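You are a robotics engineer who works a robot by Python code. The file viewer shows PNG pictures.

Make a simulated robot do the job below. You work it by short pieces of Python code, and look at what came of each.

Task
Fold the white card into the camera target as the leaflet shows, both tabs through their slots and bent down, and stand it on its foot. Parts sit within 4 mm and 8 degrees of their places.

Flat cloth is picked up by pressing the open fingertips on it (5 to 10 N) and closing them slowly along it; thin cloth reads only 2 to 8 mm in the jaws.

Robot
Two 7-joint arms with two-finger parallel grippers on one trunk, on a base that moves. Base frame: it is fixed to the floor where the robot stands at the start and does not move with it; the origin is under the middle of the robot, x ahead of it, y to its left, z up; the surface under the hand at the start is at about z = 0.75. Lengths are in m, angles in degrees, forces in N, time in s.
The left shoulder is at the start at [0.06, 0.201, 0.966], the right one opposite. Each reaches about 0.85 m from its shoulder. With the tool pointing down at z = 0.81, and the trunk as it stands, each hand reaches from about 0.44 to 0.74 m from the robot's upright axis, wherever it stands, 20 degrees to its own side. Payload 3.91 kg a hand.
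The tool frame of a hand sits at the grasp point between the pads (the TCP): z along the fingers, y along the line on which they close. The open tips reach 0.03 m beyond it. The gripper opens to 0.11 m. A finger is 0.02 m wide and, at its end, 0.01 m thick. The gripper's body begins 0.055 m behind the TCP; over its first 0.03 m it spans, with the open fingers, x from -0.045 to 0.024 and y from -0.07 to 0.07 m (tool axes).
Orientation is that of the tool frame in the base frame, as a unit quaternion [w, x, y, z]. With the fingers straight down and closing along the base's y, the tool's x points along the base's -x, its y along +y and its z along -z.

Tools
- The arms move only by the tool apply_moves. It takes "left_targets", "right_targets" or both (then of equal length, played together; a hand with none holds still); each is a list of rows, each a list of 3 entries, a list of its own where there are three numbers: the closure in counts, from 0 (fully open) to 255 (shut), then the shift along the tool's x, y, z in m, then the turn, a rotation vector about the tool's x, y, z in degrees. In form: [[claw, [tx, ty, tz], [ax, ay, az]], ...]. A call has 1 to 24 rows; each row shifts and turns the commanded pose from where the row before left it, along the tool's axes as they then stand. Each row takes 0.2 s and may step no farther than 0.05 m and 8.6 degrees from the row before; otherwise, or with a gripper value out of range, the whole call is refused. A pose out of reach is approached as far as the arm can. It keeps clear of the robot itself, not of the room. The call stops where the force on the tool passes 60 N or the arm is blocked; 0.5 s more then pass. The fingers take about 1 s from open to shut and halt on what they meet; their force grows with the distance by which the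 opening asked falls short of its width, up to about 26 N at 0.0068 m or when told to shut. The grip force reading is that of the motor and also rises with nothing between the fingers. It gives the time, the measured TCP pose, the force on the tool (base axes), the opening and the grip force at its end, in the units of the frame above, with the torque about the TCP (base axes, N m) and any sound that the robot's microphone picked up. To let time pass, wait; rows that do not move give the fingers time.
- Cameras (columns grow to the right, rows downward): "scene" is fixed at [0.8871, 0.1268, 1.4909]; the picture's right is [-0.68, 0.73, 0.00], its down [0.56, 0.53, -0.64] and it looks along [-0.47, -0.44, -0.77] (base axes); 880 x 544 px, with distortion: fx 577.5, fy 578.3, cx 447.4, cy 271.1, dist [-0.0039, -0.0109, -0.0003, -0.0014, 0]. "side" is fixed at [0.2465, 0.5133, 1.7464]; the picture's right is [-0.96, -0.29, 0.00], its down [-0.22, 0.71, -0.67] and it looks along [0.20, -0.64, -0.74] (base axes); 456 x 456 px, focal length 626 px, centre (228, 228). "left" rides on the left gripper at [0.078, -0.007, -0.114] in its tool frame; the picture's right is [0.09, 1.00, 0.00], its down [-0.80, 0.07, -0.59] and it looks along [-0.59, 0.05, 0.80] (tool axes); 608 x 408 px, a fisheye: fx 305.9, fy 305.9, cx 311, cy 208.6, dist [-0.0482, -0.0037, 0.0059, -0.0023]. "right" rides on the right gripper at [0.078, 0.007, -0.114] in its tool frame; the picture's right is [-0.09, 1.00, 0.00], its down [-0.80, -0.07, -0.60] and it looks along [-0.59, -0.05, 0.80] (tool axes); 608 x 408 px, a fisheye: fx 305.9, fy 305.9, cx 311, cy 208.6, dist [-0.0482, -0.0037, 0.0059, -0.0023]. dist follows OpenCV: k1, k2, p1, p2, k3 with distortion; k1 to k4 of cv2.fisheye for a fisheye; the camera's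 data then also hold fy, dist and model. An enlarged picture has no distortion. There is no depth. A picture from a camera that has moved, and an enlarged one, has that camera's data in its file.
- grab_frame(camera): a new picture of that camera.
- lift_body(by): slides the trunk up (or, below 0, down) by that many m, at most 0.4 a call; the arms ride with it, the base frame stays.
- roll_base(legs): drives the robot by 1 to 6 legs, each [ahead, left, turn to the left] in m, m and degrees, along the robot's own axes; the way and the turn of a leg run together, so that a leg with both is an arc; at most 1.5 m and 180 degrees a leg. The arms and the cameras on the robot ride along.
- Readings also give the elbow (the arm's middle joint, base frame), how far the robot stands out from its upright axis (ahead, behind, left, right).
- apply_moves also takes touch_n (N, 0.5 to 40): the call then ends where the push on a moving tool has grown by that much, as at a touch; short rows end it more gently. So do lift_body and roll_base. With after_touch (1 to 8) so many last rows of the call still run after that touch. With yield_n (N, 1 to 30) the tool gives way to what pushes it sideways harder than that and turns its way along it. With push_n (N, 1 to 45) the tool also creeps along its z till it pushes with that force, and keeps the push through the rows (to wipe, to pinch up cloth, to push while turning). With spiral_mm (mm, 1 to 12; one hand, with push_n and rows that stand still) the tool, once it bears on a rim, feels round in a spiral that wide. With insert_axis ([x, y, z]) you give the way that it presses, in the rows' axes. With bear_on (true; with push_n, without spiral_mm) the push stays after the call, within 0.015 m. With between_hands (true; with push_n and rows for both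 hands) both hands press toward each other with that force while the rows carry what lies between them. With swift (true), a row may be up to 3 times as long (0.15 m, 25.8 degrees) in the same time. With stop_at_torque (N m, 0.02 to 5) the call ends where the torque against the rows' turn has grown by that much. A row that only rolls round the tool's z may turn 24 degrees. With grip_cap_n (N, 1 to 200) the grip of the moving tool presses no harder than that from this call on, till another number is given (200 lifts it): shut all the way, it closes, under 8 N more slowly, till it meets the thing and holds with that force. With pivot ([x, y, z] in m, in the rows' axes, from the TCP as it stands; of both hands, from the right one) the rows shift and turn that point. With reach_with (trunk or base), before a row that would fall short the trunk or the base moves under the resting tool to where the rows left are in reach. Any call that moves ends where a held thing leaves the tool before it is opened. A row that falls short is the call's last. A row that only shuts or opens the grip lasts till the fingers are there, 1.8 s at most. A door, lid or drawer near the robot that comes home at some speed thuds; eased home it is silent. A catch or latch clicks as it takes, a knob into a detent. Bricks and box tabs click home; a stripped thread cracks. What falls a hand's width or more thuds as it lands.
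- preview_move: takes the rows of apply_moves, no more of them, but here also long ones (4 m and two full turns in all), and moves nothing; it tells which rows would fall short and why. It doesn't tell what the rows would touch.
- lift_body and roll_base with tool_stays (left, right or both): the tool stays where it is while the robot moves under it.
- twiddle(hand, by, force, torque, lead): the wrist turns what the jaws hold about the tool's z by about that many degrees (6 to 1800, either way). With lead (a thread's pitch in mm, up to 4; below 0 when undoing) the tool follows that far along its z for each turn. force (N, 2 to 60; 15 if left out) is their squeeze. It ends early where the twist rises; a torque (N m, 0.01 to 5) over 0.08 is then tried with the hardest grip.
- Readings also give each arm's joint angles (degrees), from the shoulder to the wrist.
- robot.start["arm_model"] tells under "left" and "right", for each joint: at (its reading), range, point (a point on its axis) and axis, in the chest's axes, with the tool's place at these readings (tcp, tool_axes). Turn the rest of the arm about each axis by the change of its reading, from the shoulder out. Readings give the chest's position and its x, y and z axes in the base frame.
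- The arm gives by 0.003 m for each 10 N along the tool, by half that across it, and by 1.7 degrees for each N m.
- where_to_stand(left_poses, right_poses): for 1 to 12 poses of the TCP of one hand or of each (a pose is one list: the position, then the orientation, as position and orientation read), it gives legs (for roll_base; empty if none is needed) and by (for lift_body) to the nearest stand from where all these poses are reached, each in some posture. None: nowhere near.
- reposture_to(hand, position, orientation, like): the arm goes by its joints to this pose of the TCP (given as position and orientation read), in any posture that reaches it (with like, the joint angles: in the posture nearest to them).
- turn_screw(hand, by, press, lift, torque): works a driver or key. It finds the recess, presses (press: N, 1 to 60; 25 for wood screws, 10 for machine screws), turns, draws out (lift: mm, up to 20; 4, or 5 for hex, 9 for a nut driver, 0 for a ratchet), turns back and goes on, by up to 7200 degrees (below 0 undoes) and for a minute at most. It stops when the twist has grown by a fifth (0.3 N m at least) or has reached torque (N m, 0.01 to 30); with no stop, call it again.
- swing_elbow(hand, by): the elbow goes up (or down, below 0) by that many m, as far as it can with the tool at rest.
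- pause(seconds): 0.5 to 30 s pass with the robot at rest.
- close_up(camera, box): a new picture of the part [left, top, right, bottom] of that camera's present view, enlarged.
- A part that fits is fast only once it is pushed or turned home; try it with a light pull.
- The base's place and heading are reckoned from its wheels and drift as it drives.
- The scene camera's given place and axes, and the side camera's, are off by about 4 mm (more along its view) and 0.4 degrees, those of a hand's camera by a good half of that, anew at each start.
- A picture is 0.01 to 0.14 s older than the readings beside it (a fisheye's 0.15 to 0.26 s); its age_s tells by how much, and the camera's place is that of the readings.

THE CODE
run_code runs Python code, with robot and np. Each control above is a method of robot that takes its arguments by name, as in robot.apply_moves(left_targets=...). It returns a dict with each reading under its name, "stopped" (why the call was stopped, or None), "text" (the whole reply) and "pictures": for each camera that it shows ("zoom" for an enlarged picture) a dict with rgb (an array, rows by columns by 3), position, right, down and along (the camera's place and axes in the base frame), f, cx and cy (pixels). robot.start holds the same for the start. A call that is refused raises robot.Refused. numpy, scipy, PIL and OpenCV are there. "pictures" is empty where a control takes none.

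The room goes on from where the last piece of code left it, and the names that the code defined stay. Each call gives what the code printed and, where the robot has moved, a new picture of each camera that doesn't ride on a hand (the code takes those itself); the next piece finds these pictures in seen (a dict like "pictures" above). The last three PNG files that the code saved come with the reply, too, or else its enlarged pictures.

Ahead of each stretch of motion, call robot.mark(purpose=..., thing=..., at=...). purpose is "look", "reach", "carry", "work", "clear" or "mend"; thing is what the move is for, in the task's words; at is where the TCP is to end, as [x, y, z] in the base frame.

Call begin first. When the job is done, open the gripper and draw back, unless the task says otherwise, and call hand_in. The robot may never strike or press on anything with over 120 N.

Request:
begin()

```text
The code runs in /workdir/runs/start0.
t: 0.0
left_position: [0.3725, -0.064, 1.0715]
left_orientation: [0.0, 0.0, 1.0, 0.001]
left_ft_force: [0.5, -0.6, -0.1]
left_ft_torque: [0.01, -0.03, 0.0]
left_opening: 0.1099
left_grip_force: 0.0
left_joint angles: [-53.3, 30.9, -7.1, 75.8, -10.0, 88.4, 48.3]
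left_elbow: [0.1646, 0.1681, 1.2859]
right_position: [0.3122, -0.413, 1.0218]
right_orientation: [-0.001, 0.0, 1.0, 0.001]
right_ft_force: [0.8, 0.6, -0.6]
right_ft_torque: [0.01, -0.02, -0.02]
right_opening: 0.1102
right_grip_force: 0.1
right_joint angles: [6.9, -6.9, -14.4, 99.9, -20.7, 79.8, -18.9]
right_elbow: [0.0175, -0.3116, 1.2849]
trunk travel left (down, up): [-0.41, 0.18]
robot x, y, heading: [0.0005, 0.0015, 0.3]
stands out: [0.425, 0.287, 0.297, 0.483]
chest position: [0.001, -0.0017, 0.9658]
chest axes: [[1.0, 0.0, -0.0011], [0.0, 1.0, 0.001], [0.0011, -0.001, 1.0]]
at 0 s; pictures: scene, side
```

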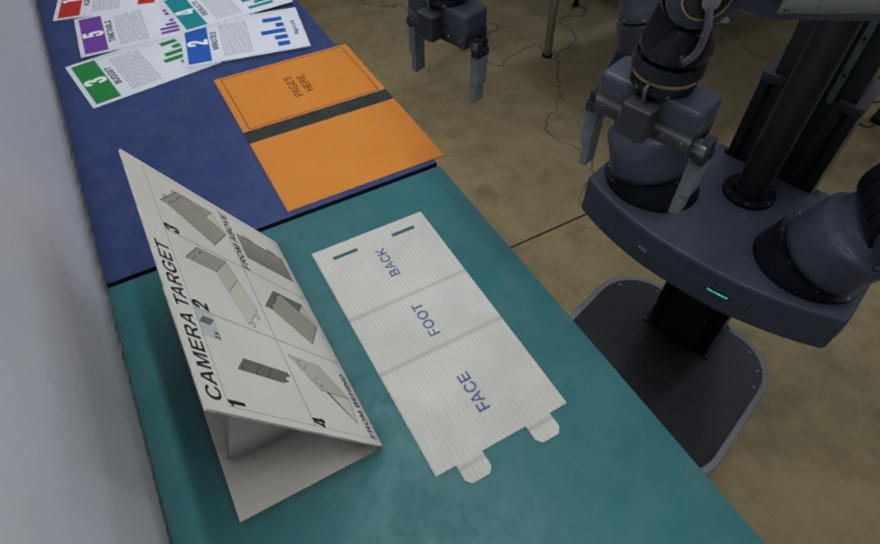

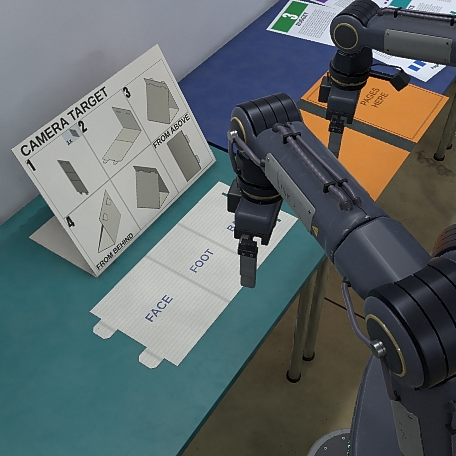

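```python
from PIL import Image
import cv2
def save(p,name):
    Image.fromarray(p['rgb']).save(name)
r=robot.close_up(camera='side',box=[0,35,230,285])
print(r['text']); p=r['pictures']['zoom']; print(p['rgb'].shape,{k:v for k,v in p.items() if k!='rgb'})
save(p,'a.png')
r=robot.grab_frame(camera='left'); print(r['text']); save(r['pictures']['left'],'b.png')
r=robot.grab_frame(camera='right'); save(r['pictures']['right'],'c.png')
print(robot.start.keys()); print(robot.start['arm_model'])
```

```text
1.82 times; it has an f, cx and cy of its own
(456, 456, 3) {'position': array([0.2465, 0.5133, 1.7464]), 'right': array([-0.9567, -0.291 ,  0.    ]), 'down': array([-0.2151,  0.7071, -0.6736]), 'along': array([ 0.196 , -0.6444, -0.7391]), 'f': 1142.6, 'cx': 415.9, 'cy': 352.0, 'age_s': 0.111}
taken
dict_keys(['stopped', 'text', 't', 'left_position', 'left_orientation', 'left_ft_force', 'left_ft_torque', 'left_opening', 'left_grip_force', 'left_joint angles', 'left_elbow', 'right_position', 'right_orientation', 'right_ft_force', 'right_ft_torque', 'right_opening', 'right_grip_force', 'right_joint angles', 'right_elbow', 'trunk travel left (down, up)', 'robot x, y, heading', 'stands out', 'chest position', 'chest axes', 'pictures', 'arm_model'])
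{'left': {'at': [-53.3, 30.87, -7.06, 75.77, -9.97, 88.38, 48.34], 'range': [[-129.0, 129.0], [-84.0, 118.0], [-147.0, 147.0], [2.0, 152.0], [-164.0, 164.0], [-115.0, 115.0], [-172.0, 172.0]], 'point': [[0.0591, 0.1471, -0.151], [0.0589, 0.2024, 0.0001], [0.0899, 0.1932, 0.0962], [0.1622, 0.1716, 0.3204], [0.2286, 0.097, 0.3178], [0.3695, -0.0614, 0.3121], [0.3696, -0.0615, 0.2421]], 'axis': [[-0.001, 0.3439, 0.939], [0.802, 0.5612, -0.2046], [-0.3056, 0.0911, -0.9478], [0.7328, 0.6581, -0.173], [-0.6644, 0.7469, 0.0267], [0.7472, 0.6647, 0.0001], [-0.0011, 0.0011, 1.0]], 'slides': [False, False, False, False, False, False, False], 'tcp': [0.3697, -0.0616, 0.1071], 'tool_axes': [[-1.0, 0.0001, -0.0011], [0.0001, 1.0, -0.0011], [0.0011, -0.0011, -1.0]]}, 'right': {'at': [6.91, -6.87, -14.45, 99.91, -20.66, 79.81, -18.92], 'range': [[-129.0, 129.0], [-84.0, 118.0], [-147.0, 147.0], [2.0, 152.0], [-164.0, 164.0], [-115.0, 115.0], [-172.0, 172.0]], 'point': [[0.0591, -0.1454, -0.1507], [0.0589, -0.2004, 0.0005], [0.0468, -0.2335, 0.0956], [0.0185, -0.3106, 0.3175], [0.1114, -0.3425, 0.2999], [0.309, -0.4102, 0.2627], [0.3091, -0.4103, 0.1927]], 'axis': [[0.001, 0.3419, -0.9397], [0.12, 0.9329, 0.3396], [-0.1197, -0.326, 0.9378], [0.3621, 0.8652, 0.3469], [0.9313, -0.3193, -0.1757], [0.3242, 0.946, -0.0005], [0.0011, -0.0009, -1.0]], 'slides': [False, False, False, False, False, False, False], 'tcp': [0.3092, -0.4104, 0.0577], 'tool_axes': [[-1.0, 0.0, -0.0011], [0.0, 1.0, -0.0009], [0.0011, -0.0009, -1.0]]}}
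at 0 s; pictures: a.png, b.png, c.png
```

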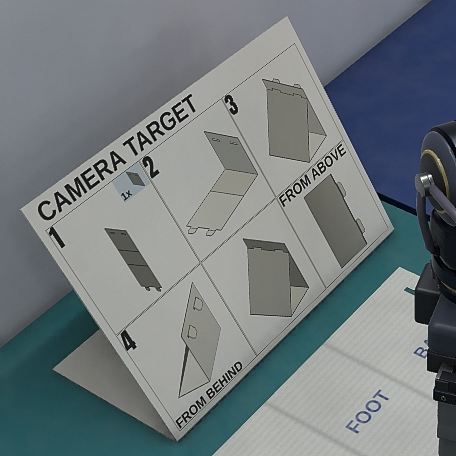

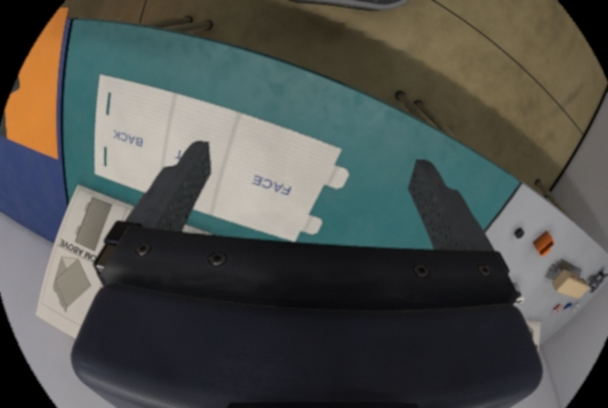

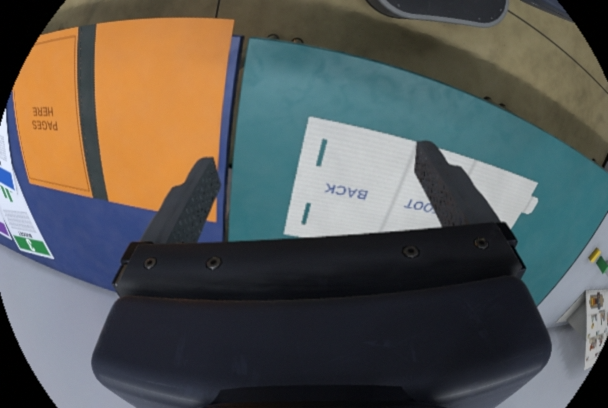

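```python
def zoom(cam,box):
    return robot.close_up(camera=cam,box=box)['pictures']['zoom']
boxes=[[35,135,111,211],[82,95,158,171],[122,60,198,136],[70,180,146,256],[112,150,188,226],[148,118,224,194]]
zs=[zoom('side',b) for b in boxes]
im=np.vstack([np.hstack([z['rgb'] for z in zs[:3]]),np.hstack([z['rgb'] for z in zs[3:]])])
Image.fromarray(im).save('a.png')
boxes=[[190,330,336,420],[150,240,296,330],[120,175,266,265],[250,345,396,435],[220,270,366,360],[190,210,336,300]]
zs2=[zoom('scene',b) for b in boxes]
im=np.vstack([np.hstack([z['rgb'] for z in zs2[i:i+2]]) for i in (0,2,4)])
Image.fromarray(im).save('b.png')
```

```text
at 0 s; pictures: a.png, b.png
```

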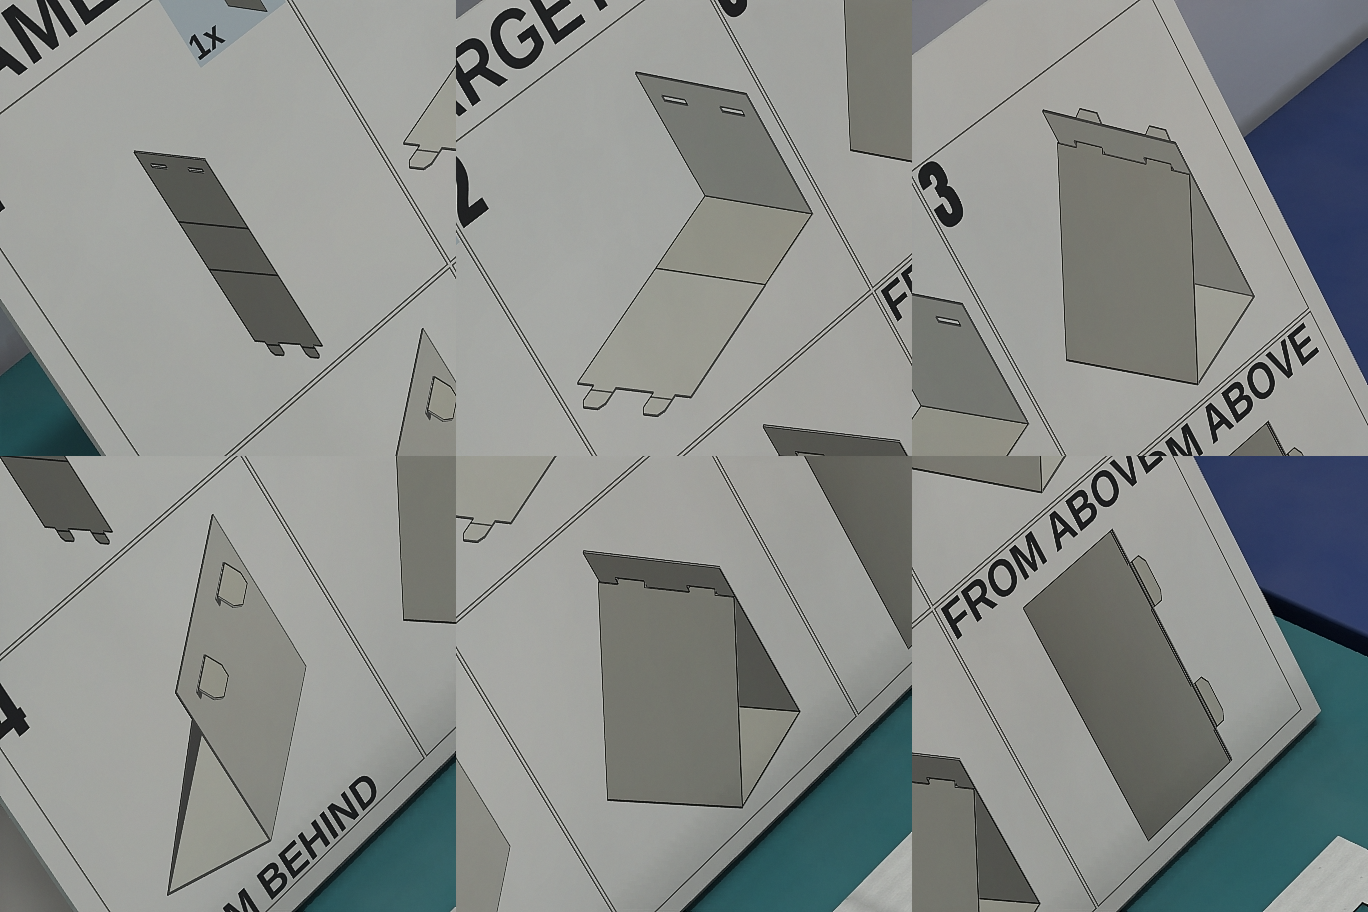

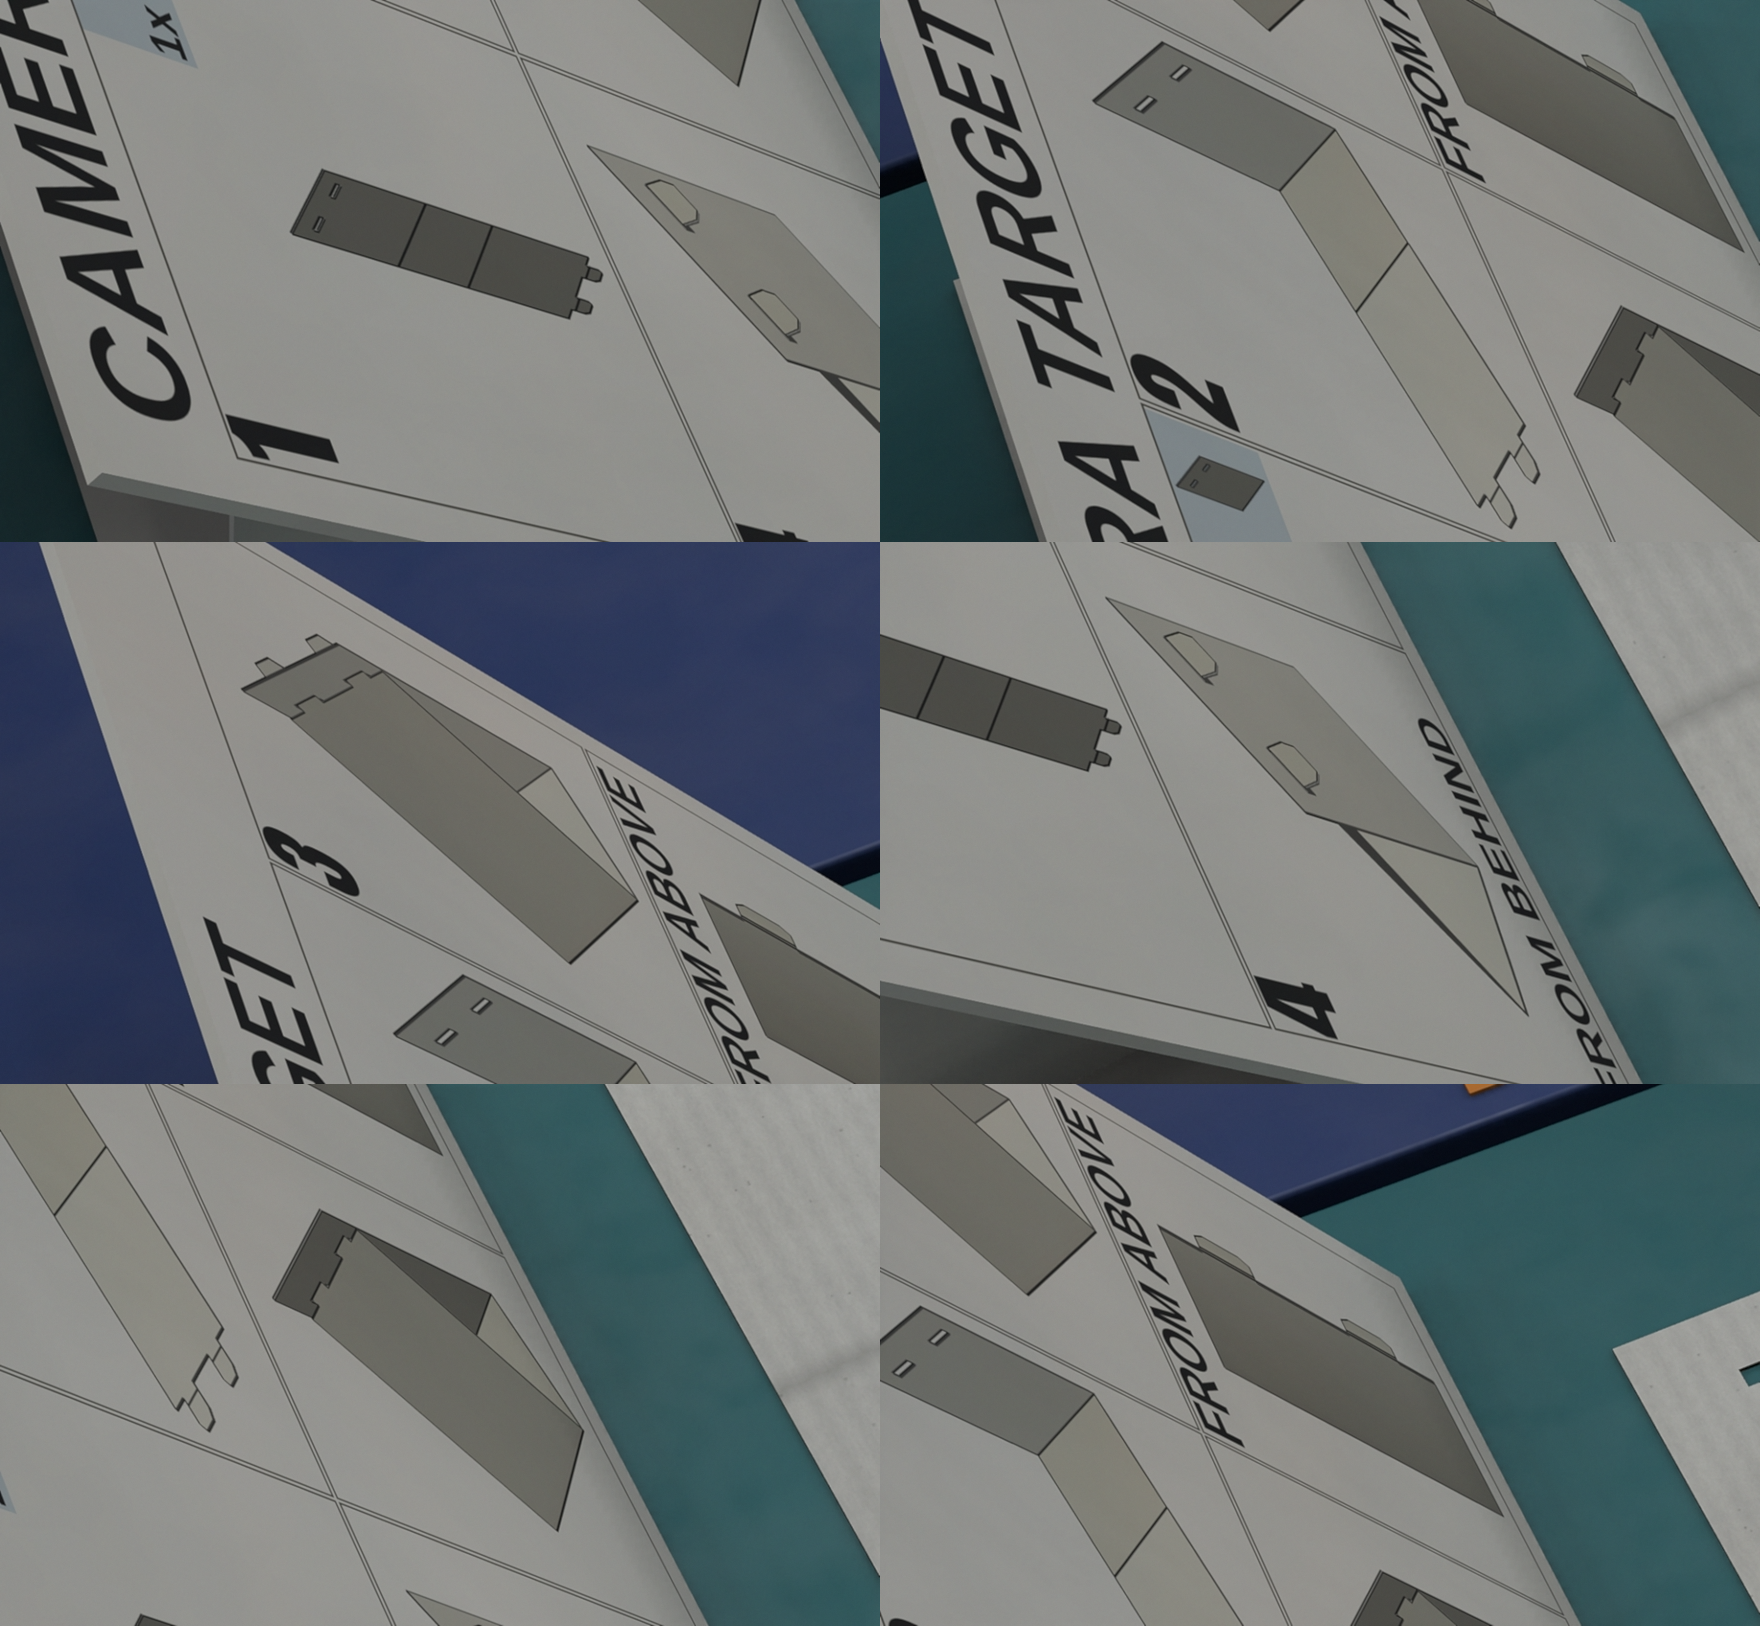

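```python
z1=zoom('scene',[300,195,480,306]); z2=zoom('scene',[410,380,590,491]); z3=zoom('scene',[335,262,525,379])
save(z1,'a.png');save(z2,'b.png');save(z3,'c.png')
for z in (z1,z2,z3): print({k:v for k,v in z.items() if k!='rgb'})
print({k:v for k,v in robot.start['pictures']['scene'].items() if k!='rgb'})
```

```text
{'position': array([0.8871, 0.1268, 1.4909]), 'right': array([-0.6826,  0.7308,  0.    ]), 'down': array([ 0.5629,  0.5258, -0.6377]), 'along': array([-0.4661, -0.4353, -0.7703]), 'f': 2823.3, 'cx': 720.2, 'cy': 371.4, 'age_s': 0.098}
{'position': array([0.8871, 0.1268, 1.4909]), 'right': array([-0.6826,  0.7308,  0.    ]), 'down': array([ 0.5629,  0.5258, -0.6377]), 'along': array([-0.4661, -0.4353, -0.7703]), 'f': 2810.7, 'cx': 182.5, 'cy': -529.3, 'age_s': 0.098}
{'position': array([0.8871, 0.1268, 1.4909]), 'right': array([-0.6826,  0.7308,  0.    ]), 'down': array([ 0.5629,  0.5258, -0.6377]), 'along': array([-0.4661, -0.4353, -0.7703]), 'f': 2673.6, 'cx': 520.1, 'cy': 42.2, 'age_s': 0.098}
{'position': array([0.8871, 0.1268, 1.4909]), 'right': array([-0.6826,  0.7308,  0.    ]), 'down': array([ 0.5629,  0.5258, -0.6377]), 'along': array([-0.4661, -0.4353, -0.7703]), 'f': 577.5, 'cx': 447.4, 'cy': 271.1, 'fy': 578.3, 'dist': array([-0.0039, -0.0109, -0.0003, -0.0014,  0.    ]), 'model': 'radial', 'age_s': 0.098}
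at 0 s; pictures: a.png, b.png, c.png
```

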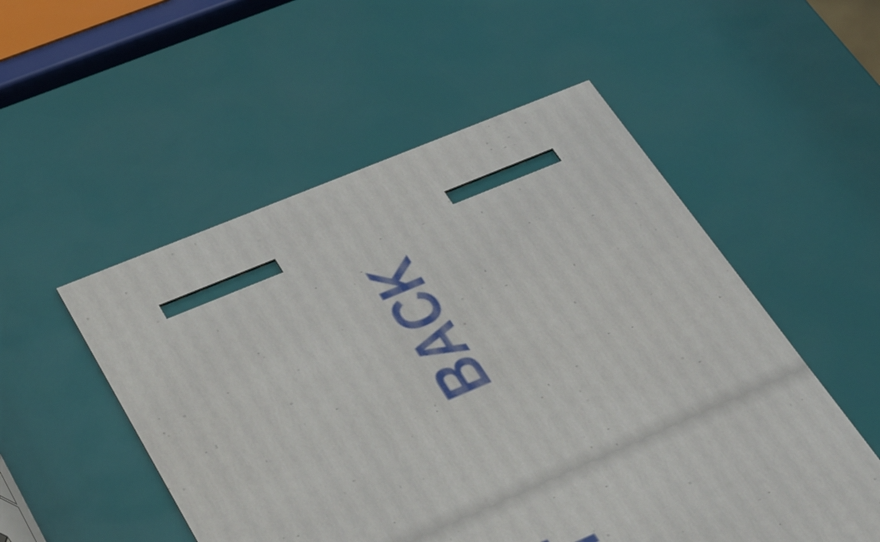

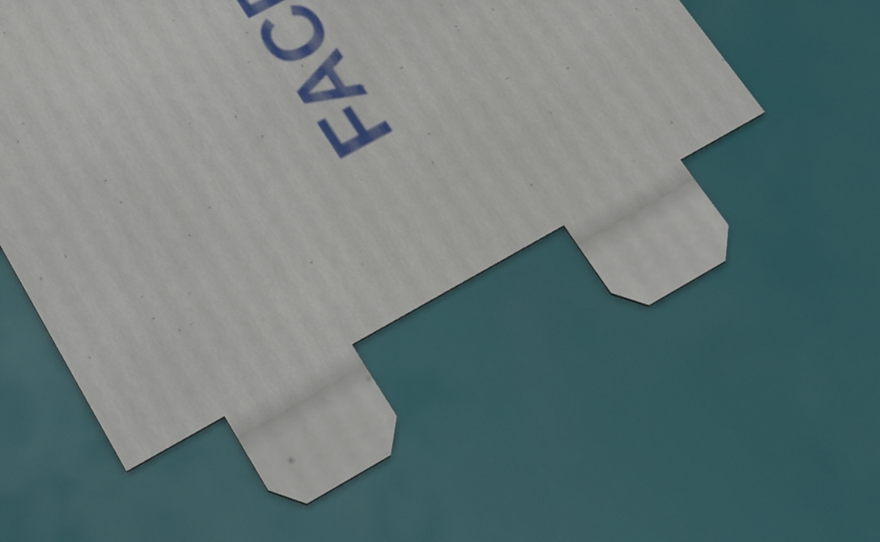

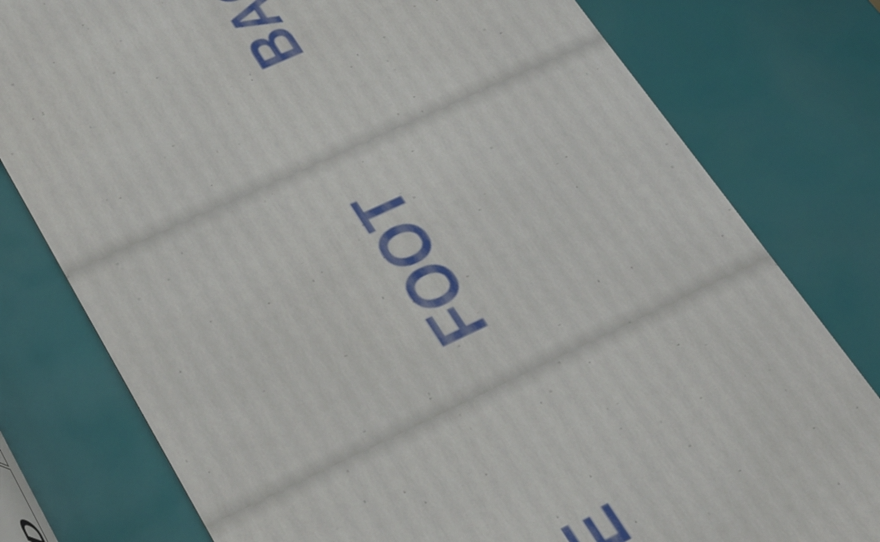

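```python
np.set_printoptions(precision=4,suppress=True,linewidth=150)
def ray(p,u,v):
    if 'dist' in p:
        K=np.array([[p['f'],0,p['cx']],[0,p.get('fy',p['f']),p['cy']],[0,0,1.]])
        pt=np.array([[[u,v]]],float)
        if 'fish' in p['model']: xy=cv2.fisheye.undistortPoints(pt,K,np.array(p['dist'],float)).ravel()
        else: xy=cv2.undistortPoints(pt,K,np.array(p['dist'],float)).ravel()
    else: xy=[(u-p['cx'])/p['f'],(v-p['cy'])/p['f']]
    d=xy[0]*p['right']+xy[1]*p['down']+p['along']
    return np.array(p['position']),d/np.linalg.norm(d)
def onz(p,u,v,z=0.75):
    o,d=ray(p,u,v); return o+d*(z-o[2])/d[2]
def proj(p,X):
    X=np.atleast_2d(X)-p['position']
    c=np.stack([X@p['right'],X@p['down'],X@p['along']],1)
    if 'dist' in p:
        K=np.array([[p['f'],0,p['cx']],[0,p.get('fy',p['f']),p['cy']],[0,0,1.]])
        if 'fish' in p['model']: uv=cv2.fisheye.projectPoints(c[None],np.zeros(3),np.zeros(3),K,np.array(p['dist'],float))[0][0]
        else: uv=cv2.projectPoints(c,np.zeros(3),np.zeros(3),K,np.array(p['dist'],float))[0][:,0]
        return uv
    return np.stack([c[:,0]/c[:,2]*p['f']+p['cx'],c[:,1]/c[:,2]*p['f']+p['cy']],1)
def tri(*obs):
    A=np.zeros((3,3));b=np.zeros(3);rs=[]
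    for p,u,v in obs:
        o,d=ray(p,u,v);M=np.eye(3)-np.outer(d,d);A+=M;b+=M@o;rs.append((o,M))
    X=np.linalg.solve(A,b)
    return X,[round(float(np.linalg.norm(M@(X-o))),4) for o,M in rs]
pts={'bk_far':(z1,57,288),'bk_near':(z1,589,80),
's1a':(z1,159,305),'s1b':(z1,276,259),'s1c':(z1,283,272),'s1d':(z1,166,319),
's2a':(z1,444,192),'s2b':(z1,553,149),'s2c':(z1,561,160),'s2d':(z1,453,204),
'cB_far':(z3,66,277),'cB_near':(z3,605,39),'cF_far':(z3,209,531),'cF_near':(z3,772,256),
'fc_far':(z2,127,470),'fc_near':(z2,764,112),
't1a':(z2,225,416),'t1b':(z2,268,490),'t1c':(z2,306,503),'t1d':(z2,391,455),'t1e':(z2,396,415),'t1f':(z2,352,344),'t1cr':(z2,237,437),
't2a':(z2,564,225),'t2b':(z2,611,293),'t2c':(z2,649,304),'t2d':(z2,726,260),'t2e':(z2,728,225),'t2f':(z2,680,159),'t2cr':(z2,578,245)}
P={k:onz(*v,z=0.751) for k,v in pts.items()}
o=(P['cB_near']+P['cB_far'])/2
eu=P['fc_near']+P['fc_far']-P['bk_near']-P['bk_far'];eu/=np.linalg.norm(eu); ew=np.cross(eu,[0,0,1])
print(o,eu,ew)
for k in P: print(k,P[k],np.round([(P[k]-o)@eu*1000,(P[k]-o)@ew*1000],1))
s1=zoom('side',[80,260,200,380]); s2=zoom('side',[190,160,330,300])
save(s1,'a.png');save(s2,'b.png')
sc=robot.start['pictures']['scene']
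for uv in [(441,167),(765,543),(108,288),(170,543),(381,446),(240,521),(276,244)]: print(uv,onz(sc,*uv))
```

```text
[ 0.5176 -0.3014  0.751 ] [ 0.2976  0.9547 -0.    ] [ 0.9547 -0.2976  0.    ]
bk_far [ 0.5697 -0.4861  0.751 ] [-160.9  104.7]
bk_near [ 0.3699 -0.4231  0.751 ] [-160.1 -104.9]
s1a [ 0.5505 -0.454   0.751 ] [-136.    76.8]
s1b [ 0.5086 -0.4406  0.751 ] [-135.6   32.7]
s1c [ 0.5109 -0.4342  0.751 ] [-128.7   33.1]
s1d [ 0.5529 -0.4473  0.751 ] [-128.8   77.1]
s2a [ 0.446  -0.4209  0.751 ] [-135.4  -32.8]
s2b [ 0.4041 -0.4075  0.751 ] [-135.1  -76.8]
s2c [ 0.4061 -0.4015  0.751 ] [-128.7  -76.7]
s2d [ 0.4478 -0.4143  0.751 ] [-128.5  -33.1]
cB_far [ 0.6178 -0.3328  0.751 ] [ -0.1 105. ]
cB_near [ 0.4175 -0.27    0.751 ] [   0.1 -105. ]
cF_far [ 0.6504 -0.2271  0.751 ] [110.4 104.6]
cF_near [ 0.4498 -0.1654  0.751 ] [ 109.6 -105.2]
fc_far [ 0.6997 -0.0682  0.751 ] [276.8 104.4]
fc_near [ 0.5002 -0.0058  0.751 ] [ 277.  -104.6]
t1a [ 0.6714 -0.0591  0.751 ] [277.1  74.7]
t1b [ 0.6782 -0.0375  0.751 ] [299.8  74.8]
t1c [ 0.674  -0.0279  0.751 ] [307.6  67.8]
t1d [ 0.6491 -0.0199  0.751 ] [307.9  41.7]
t1e [ 0.64   -0.0259  0.751 ] [299.5  34.8]
t1f [ 0.6332 -0.0473  0.751 ] [277.   34.7]
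t1cr [ 0.6734 -0.0529  0.751 ] [283.6  74.7]
t2a [ 0.5667 -0.0265  0.751 ] [277.1 -35. ]
t2b [ 0.5736 -0.0047  0.751 ] [299.9 -34.9]
t2c [0.569  0.0049 0.751 ] [307.6 -42.2]
t2d [0.5442 0.0128 0.751 ] [307.8 -68.2]
t2e [0.5354 0.0071 0.751 ] [299.8 -74.9]
t2f [ 0.5285 -0.0147  0.751 ] [276.9 -75. ]
t2cr [ 0.5687 -0.0199  0.751 ] [283.9 -35. ]
(441, 167) [ 0.2543 -0.4813  0.75  ]
(765, 543) [0.4877 0.2781 0.75  ]
(108, 288) [ 0.8417 -0.6708  0.75  ]
(170, 543) [ 0.9755 -0.246   0.75  ]
(381, 446) [ 0.7199 -0.1502  0.75  ]
(240, 521) [ 0.9033 -0.2062  0.75  ]
(276, 244) [ 0.5969 -0.5502  0.75  ]
at 0 s; pictures: a.png, b.png
```

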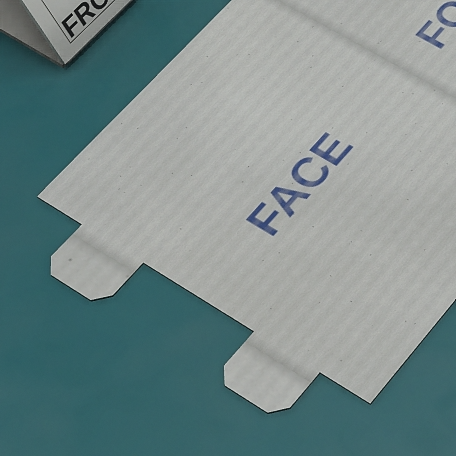

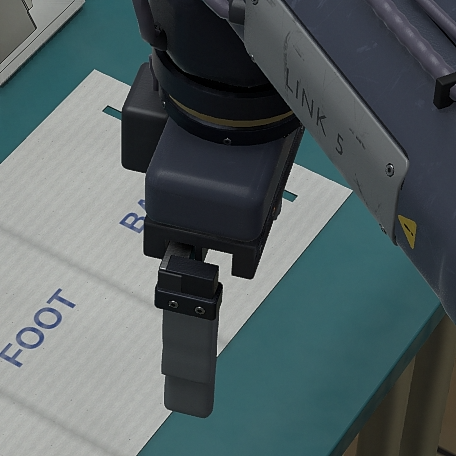

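```python
sd={'fc_far':(s1,37,197),'fc_near':(s1,370,403),'t1a':(s1,81,223),'t1f':(s1,143,262),'t2a':(s1,254,331),'t2f':(s1,320,372),'bk_far':(s2,95,69),'bk_near':(s2,353,190)}
for k in sd: print(k,tri(pts[k],sd[k]),onz(*sd[k],z=0.751)-P[k])
# leaflet corners
zl=zoom('side',[0,35,230,285])
C=[tri((zl,20,208),(sc,205,410)),tri((zl,287,16),(sc,119,149)),tri((zl,178,444),(sc,381,445))]
print(C)
TL,TR,BL=[c[0] for c in C]
ex=(TR-TL)/np.linalg.norm(TR-TL); ey=BL-TL; print(np.linalg.norm(TR-TL),np.linalg.norm(ey),ex@ey); ey-=ex*(ex@ey); ey/=np.linalg.norm(ey)
def rect(p,o,ex,ey,x0,x1,y0,y1,s):
    xs=np.arange(x0,x1,s);ys=np.arange(y0,y1,s)
    X,Y=np.meshgrid(xs,ys);W=o+X.reshape(-1,1)*ex+Y.reshape(-1,1)*ey
    uv=proj(p,W).astype(np.float32).reshape(len(ys),len(xs),2)
    return cv2.remap(p['rgb'],uv[...,0],uv[...,1],cv2.INTER_CUBIC)
Image.fromarray(rect(zs[3],TL,ex,ey,0,0.15,0.16,0.31,0.00015)).save('a.png')
Image.fromarray(rect(zs[5],TL,ex,ey,0.27,0.42,0.16,0.31,0.00015)).save('b.png')
Image.fromarray(np.hstack([rect(zs[4],TL,ex,ey,0.135,0.285,0.16,0.31,0.0002)[:750],rect(zs[2],TL,ex,ey,0.27,0.42,0.03,0.18,0.0002)[:750]])).save('c.png')
```

```text
fc_far (array([ 0.7   , -0.0681,  0.7527]), [0.0004, 0.0004]) [ 0.001  -0.0013  0.    ]
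fc_near (array([ 0.5   , -0.0067,  0.7518]), [0.0011, 0.0011]) [-0.0003 -0.0024  0.    ]
t1a (array([ 0.6718, -0.0591,  0.7538]), [0.0008, 0.0008]) [ 0.0015 -0.0025  0.    ]
t1f (array([ 0.6334, -0.0476,  0.7528]), [0.0008, 0.0008]) [ 0.0007 -0.0021  0.    ]
t2a (array([ 0.5667, -0.0271,  0.7522]), [0.001, 0.001]) [ 0.0001 -0.0023  0.    ]
t2f (array([ 0.5284, -0.0154,  0.7519]), [0.001, 0.001]) [-0.0001 -0.0023  0.    ]
bk_far (array([ 0.5711, -0.4835,  0.7551]), [0.0006, 0.0006]) [ 0.0028 -0.0023  0.    ]
bk_near (array([ 0.3716, -0.4217,  0.7545]), [0.0011, 0.0011]) [ 0.0021 -0.0035 -0.    ]
[(array([ 0.864 , -0.1899,  1.0177]), [0.0011, 0.0011]), (array([ 0.7407, -0.5894,  1.0181]), [0.0003, 0.0003]), (array([ 0.72  , -0.149 ,  0.7517]), [0.0016, 0.0016])]
0.4181403416212925 0.30521996145036323 0.003190779339779241
at 0 s; pictures: a.png, b.png, c.png
```

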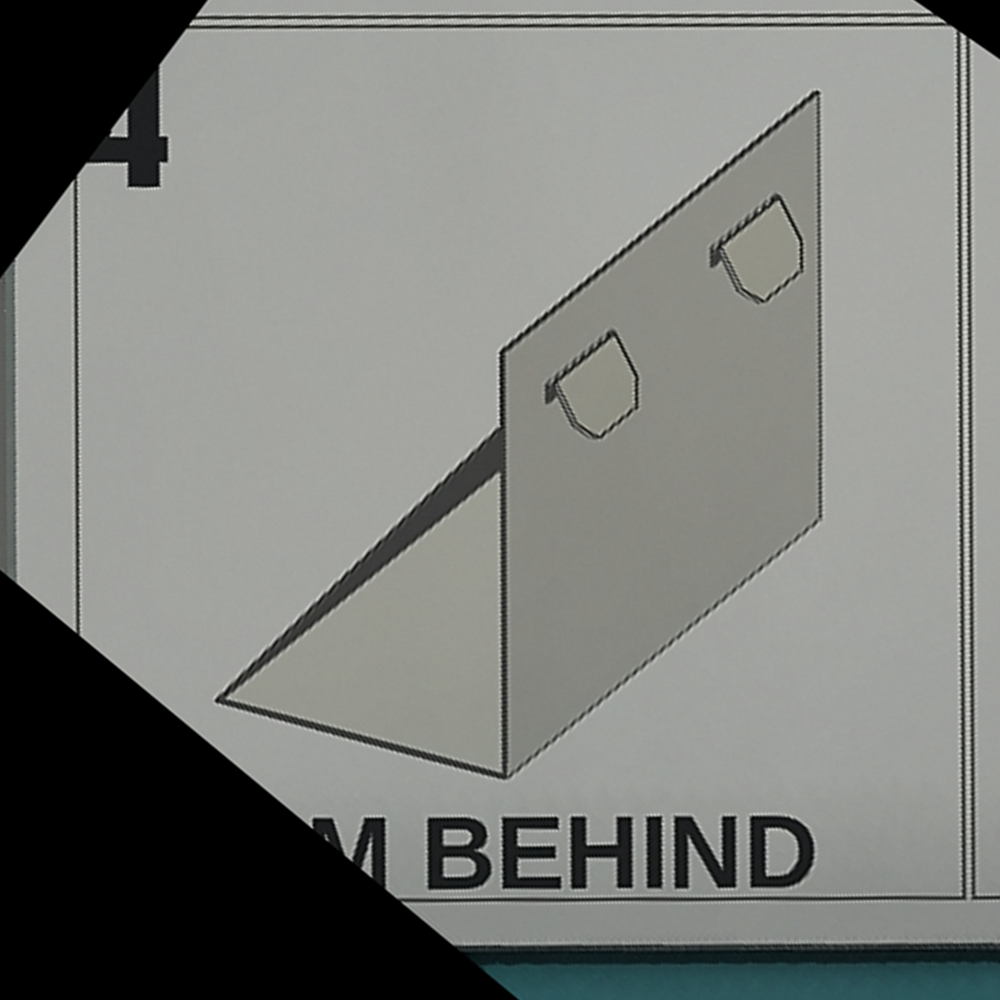

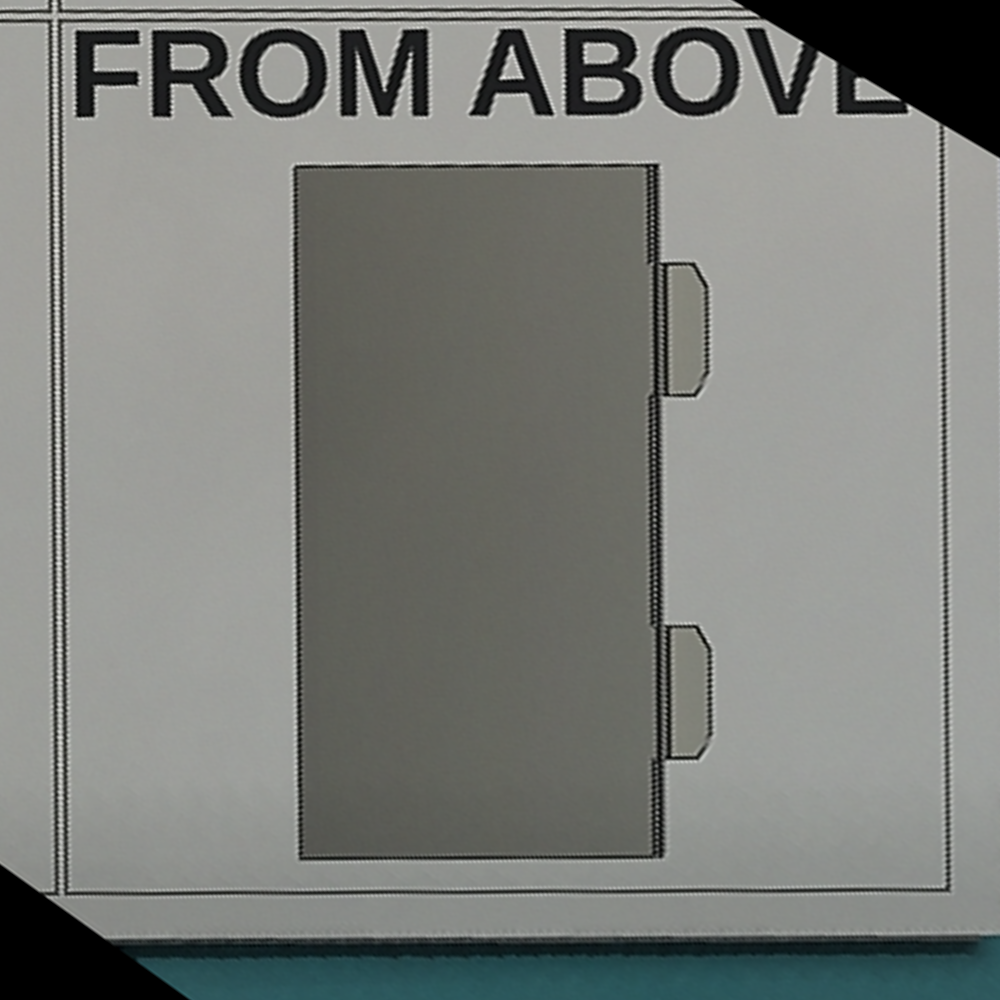

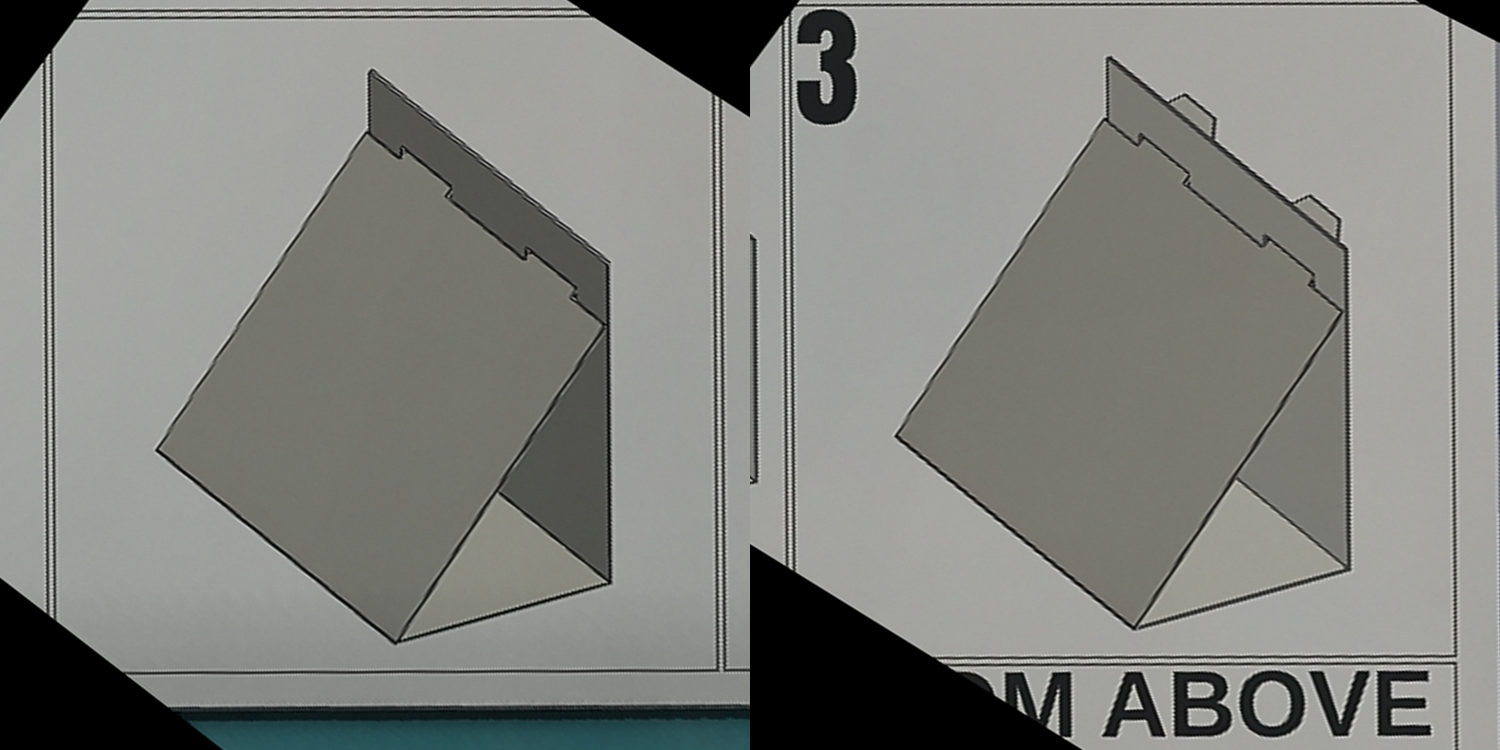

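```python
from scipy.spatial.transform import Rotation as Rot, Slerp
from scipy.optimize import least_squares
AM=robot.start['arm_model']
def q2R(q): return Rot.from_quat([q[1],q[2],q[3],q[0]]).as_matrix()
def R2q(R):
    q=Rot.from_matrix(R).as_quat(); return [q[3],q[0],q[1],q[2]]
def rv(ax,deg): 
    a=np.array(ax,float); a=a/np.linalg.norm(a); t=np.radians(deg)
    K=np.array([[0,-a[2],a[1]],[a[2],0,-a[0]],[-a[1],a[0],0]])
    return np.eye(3)+np.sin(t)*K+(1-np.cos(t))*K@K
def fk(h,q,full=False):
    m=AM[h];R=np.eye(3);t=np.zeros(3);js=[];axs=[]
    for i in range(7):
        p=np.array(m['point'][i]); js.append(R@p+t); axs.append(R@np.array(m['axis'][i]))
        Ri=rv(m['axis'][i],q[i]-m['at'][i])
        t=t+R@(p-Ri@p);R=R@Ri
    pos=R@np.array(m['tcp'])+t; Rt=R@np.array(m['tool_axes']).T
    return (pos,Rt,np.array(js),np.array(axs)) if full else (pos,Rt)
for h in AM: print(fk(h,np.zeros(7),True))
a=zoom('scene',[560,40,740,220]); b=zoom('scene',[380,0,530,110]); c=zoom('side',[300,50,400,150])
save(a,'a.png');save(b,'b.png');save(c,'c.png')
```

```text
(array([0.0581, 0.4964, 0.8029]), array([[ 1.    ,  0.0003, -0.001 ],
       [ 0.0001,  0.939 ,  0.3438],
       [ 0.001 , -0.3438,  0.939 ]]), array([[ 0.0591,  0.1471, -0.151 ],
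       [ 0.0589,  0.2024,  0.0001],
       [ 0.0588,  0.2373,  0.0953],
       [ 0.0586,  0.3186,  0.3174],
       [ 0.0584,  0.353 ,  0.4113],
       [ 0.0583,  0.4259,  0.6104],
       [ 0.0582,  0.45  ,  0.6761]]), array([[-0.001 ,  0.3439,  0.939 ],
       [ 0.0004,  0.939 , -0.3438],
       [ 0.001 , -0.3439, -0.939 ],
       [ 0.0003,  0.939 , -0.3439],
       [ 0.001 , -0.3438, -0.939 ],
       [ 0.0003,  0.9391, -0.3439],
       [ 0.001 , -0.3438, -0.939 ]]))
(array([ 0.0581, -0.4927,  0.8039]), array([[ 1.    , -0.0004, -0.001 ],
       [ 0.    ,  0.9398, -0.3418],
       [ 0.0011,  0.3418,  0.9398]]), array([[ 0.0591, -0.1454, -0.1507],
       [ 0.0589, -0.2004,  0.0005],
       [ 0.0588, -0.2351,  0.0958],
       [ 0.0586, -0.316 ,  0.3182],
       [ 0.0586, -0.3502,  0.4119],
       [ 0.0583, -0.4227,  0.6113],
       [ 0.0582, -0.4466,  0.6771]]), array([[ 0.001 ,  0.3419, -0.9397],
       [-0.0003,  0.9397,  0.342 ],
       [-0.0009, -0.342 ,  0.9397],
       [-0.0004,  0.9398,  0.3419],
       [-0.0009, -0.3419,  0.9398],
       [-0.0003,  0.9398,  0.3418],
       [-0.001 , -0.3418,  0.9398]]))
at 0 s; pictures: a.png, b.png, c.png
```

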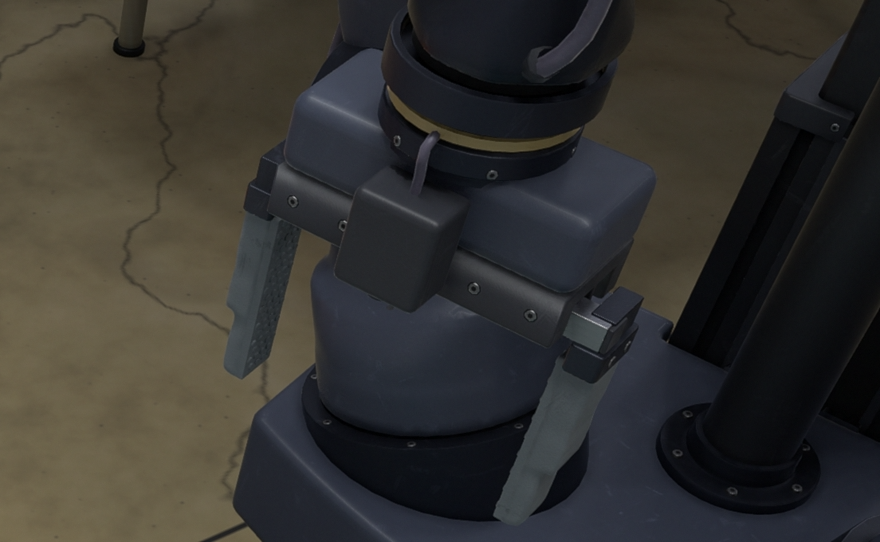

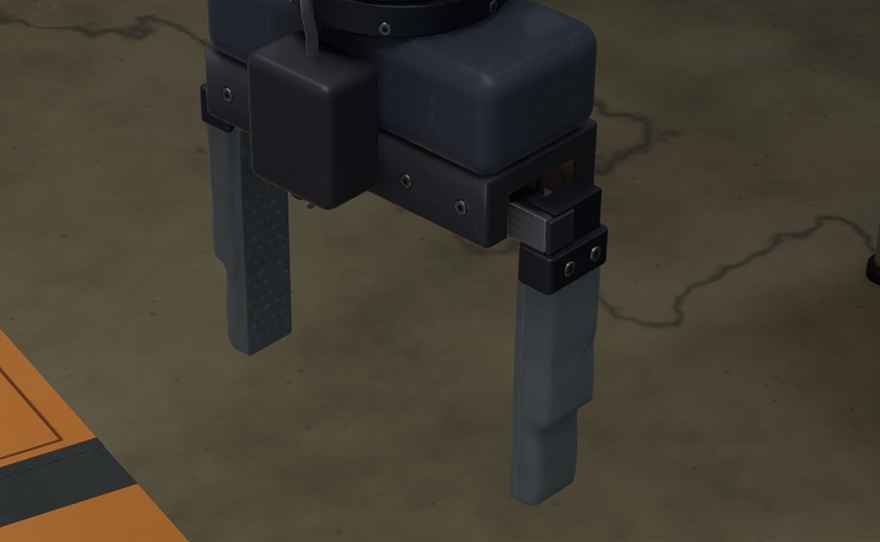

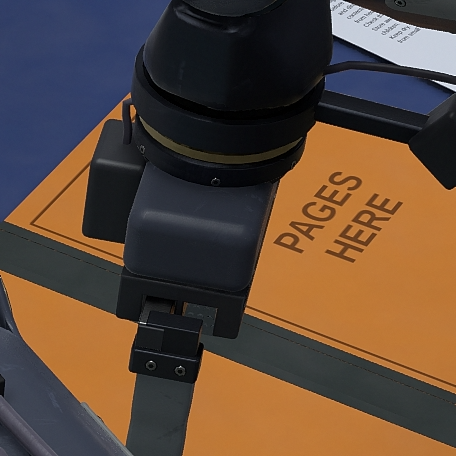

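```python
# card frame: axes (w forward, u left, z up), origin mid BACK crease, card mid-plane
W_,U_,Z_=np.eye(3)
def T(R,p):
    M=np.eye(4);M[:3,:3]=R;M[:3,3]=p;return M
def frame(z,x):
    z=np.array(z,float);z/=np.linalg.norm(z);x=np.array(x,float);x-=z*(x@z);x/=np.linalg.norm(x)
    return np.stack([x,np.cross(z,x),z],1)
def about(p,ax,deg):
    R=rv(ax,deg);p=np.array(p,float);return T(R,p-R@p)
sd_=lambda a:np.sin(np.radians(a)); cd_=lambda a:np.cos(np.radians(a))
LF=0.110
def gripB(al,r,wt=-0.094): return T(frame([cd_(al),sd_(al),0],U_),[wt,-r,0])
def gripF(be,r,wt=-0.096): return T(frame([cd_(be),sd_(be),0],-U_),[wt,LF+r,0])
def foldB(a): return about([0,0,0],W_,-a)
def foldF(a): return about([0,LF,0],W_,a)
def hand_boxes(op=0.002):
    h=op/2
    return [((-.024,-max(.064,h+.017),-.125),(.024,max(.064,h+.017),-.055)),((-.047,-.02,-.125),(-.02,.02,-.07)),((0.02,-.022,-.135),(.098,.022,-.095)),
      ((-.045,-.045,-.26),(.045,.045,-.125)),
      ((-.01,h,0.005),(.01,h+.01,.03)),((-.01,-h-.01,0.005),(.01,-h,.03)),((-.012,h,-.055),(.012,h+.015,.005)),((-.012,-h-.015,-.055),(.012,-h,.005))]
def box_pts(bs,s=0.006):
    out=[]
    for lo,hi in bs:
        g=np.stack(np.meshgrid(*[np.linspace(l,h,max(2,int((h-l)/s)+1)) for l,h in zip(lo,hi)],indexing='ij'),-1)
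        m=np.ones(g.shape[:3],bool);m[1:-1,1:-1,1:-1]=False;out.append(g[m])
    return np.vstack(out)
def xf(M,p): return np.asarray(p)@M[:3,:3].T+M[:3,3]
def dist_pts(p,M,bs):
    q=xf(np.linalg.inv(M),p);best=9
    for lo,hi in bs:
        d=np.maximum(np.array(lo)-q,q-np.array(hi));dd=np.linalg.norm(np.maximum(d,0),axis=1)+np.minimum(d.max(1),0);best=min(best,dd.min())
    return best
_c={}
def hh(ML,MR,oL=.002,oR=.002):
    k=round(oL,3)
    if k not in _c:_c[k]=box_pts(hand_boxes(k))
    return dist_pts(xf(ML,_c[k]),MR,hand_boxes(oR))
for al,rB in [(30,.075),(40,.069),(50,.062)]:
  for be,rF in [(15,.05),(25,.05),(25,.06),(25,.07),(35,.06),(35,.07)]:
    print(al,rB,be,rF,[round(1000*hh(foldF(f)@gripF(be,rF),foldB(b)@gripB(al,rB))) for b,f in [(110,0),(90,0),(70,45),(70,90),(70,141),(80,135),(91,130)]])
```

```text
30 0.075 15 0.05 [18, 30, 55, 38, 42, 35, 21]
30 0.075 25 0.05 [-2, 16, 50, 45, 57, 50, 35]
30 0.075 25 0.06 [4, 24, 54, 41, 48, 43, 26]
30 0.075 25 0.07 [13, 32, 58, 33, 39, 34, 18]
30 0.075 35 0.06 [-9, -3, 55, 52, 45, 40, 34]
30 0.075 35 0.07 [-9, 2, 58, 43, 36, 34, 27]
40 0.069 15 0.05 [22, 45, 65, 46, 55, 42, 27]
40 0.069 25 0.05 [6, 26, 63, 56, 52, 48, 41]
40 0.069 25 0.06 [12, 34, 65, 47, 44, 42, 33]
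40 0.069 25 0.07 [19, 42, 65, 38, 37, 36, 25]
40 0.069 35 0.06 [0, 10, 65, 57, 41, 39, 33]
40 0.069 35 0.07 [1, 13, 65, 47, 34, 34, 25]
50 0.062 15 0.05 [24, 58, 67, 50, 53, 46, 33]
50 0.062 25 0.05 [13, 36, 67, 59, 49, 47, 42]
50 0.062 25 0.06 [19, 42, 67, 50, 42, 41, 34]
50 0.062 25 0.07 [25, 49, 67, 41, 36, 34, 27]
50 0.062 35 0.06 [7, 27, 67, 60, 39, 39, 31]
50 0.062 35 0.07 [14, 28, 67, 50, 34, 31, 24]
at 0 s; pictures: none, as the robot has not moved
```

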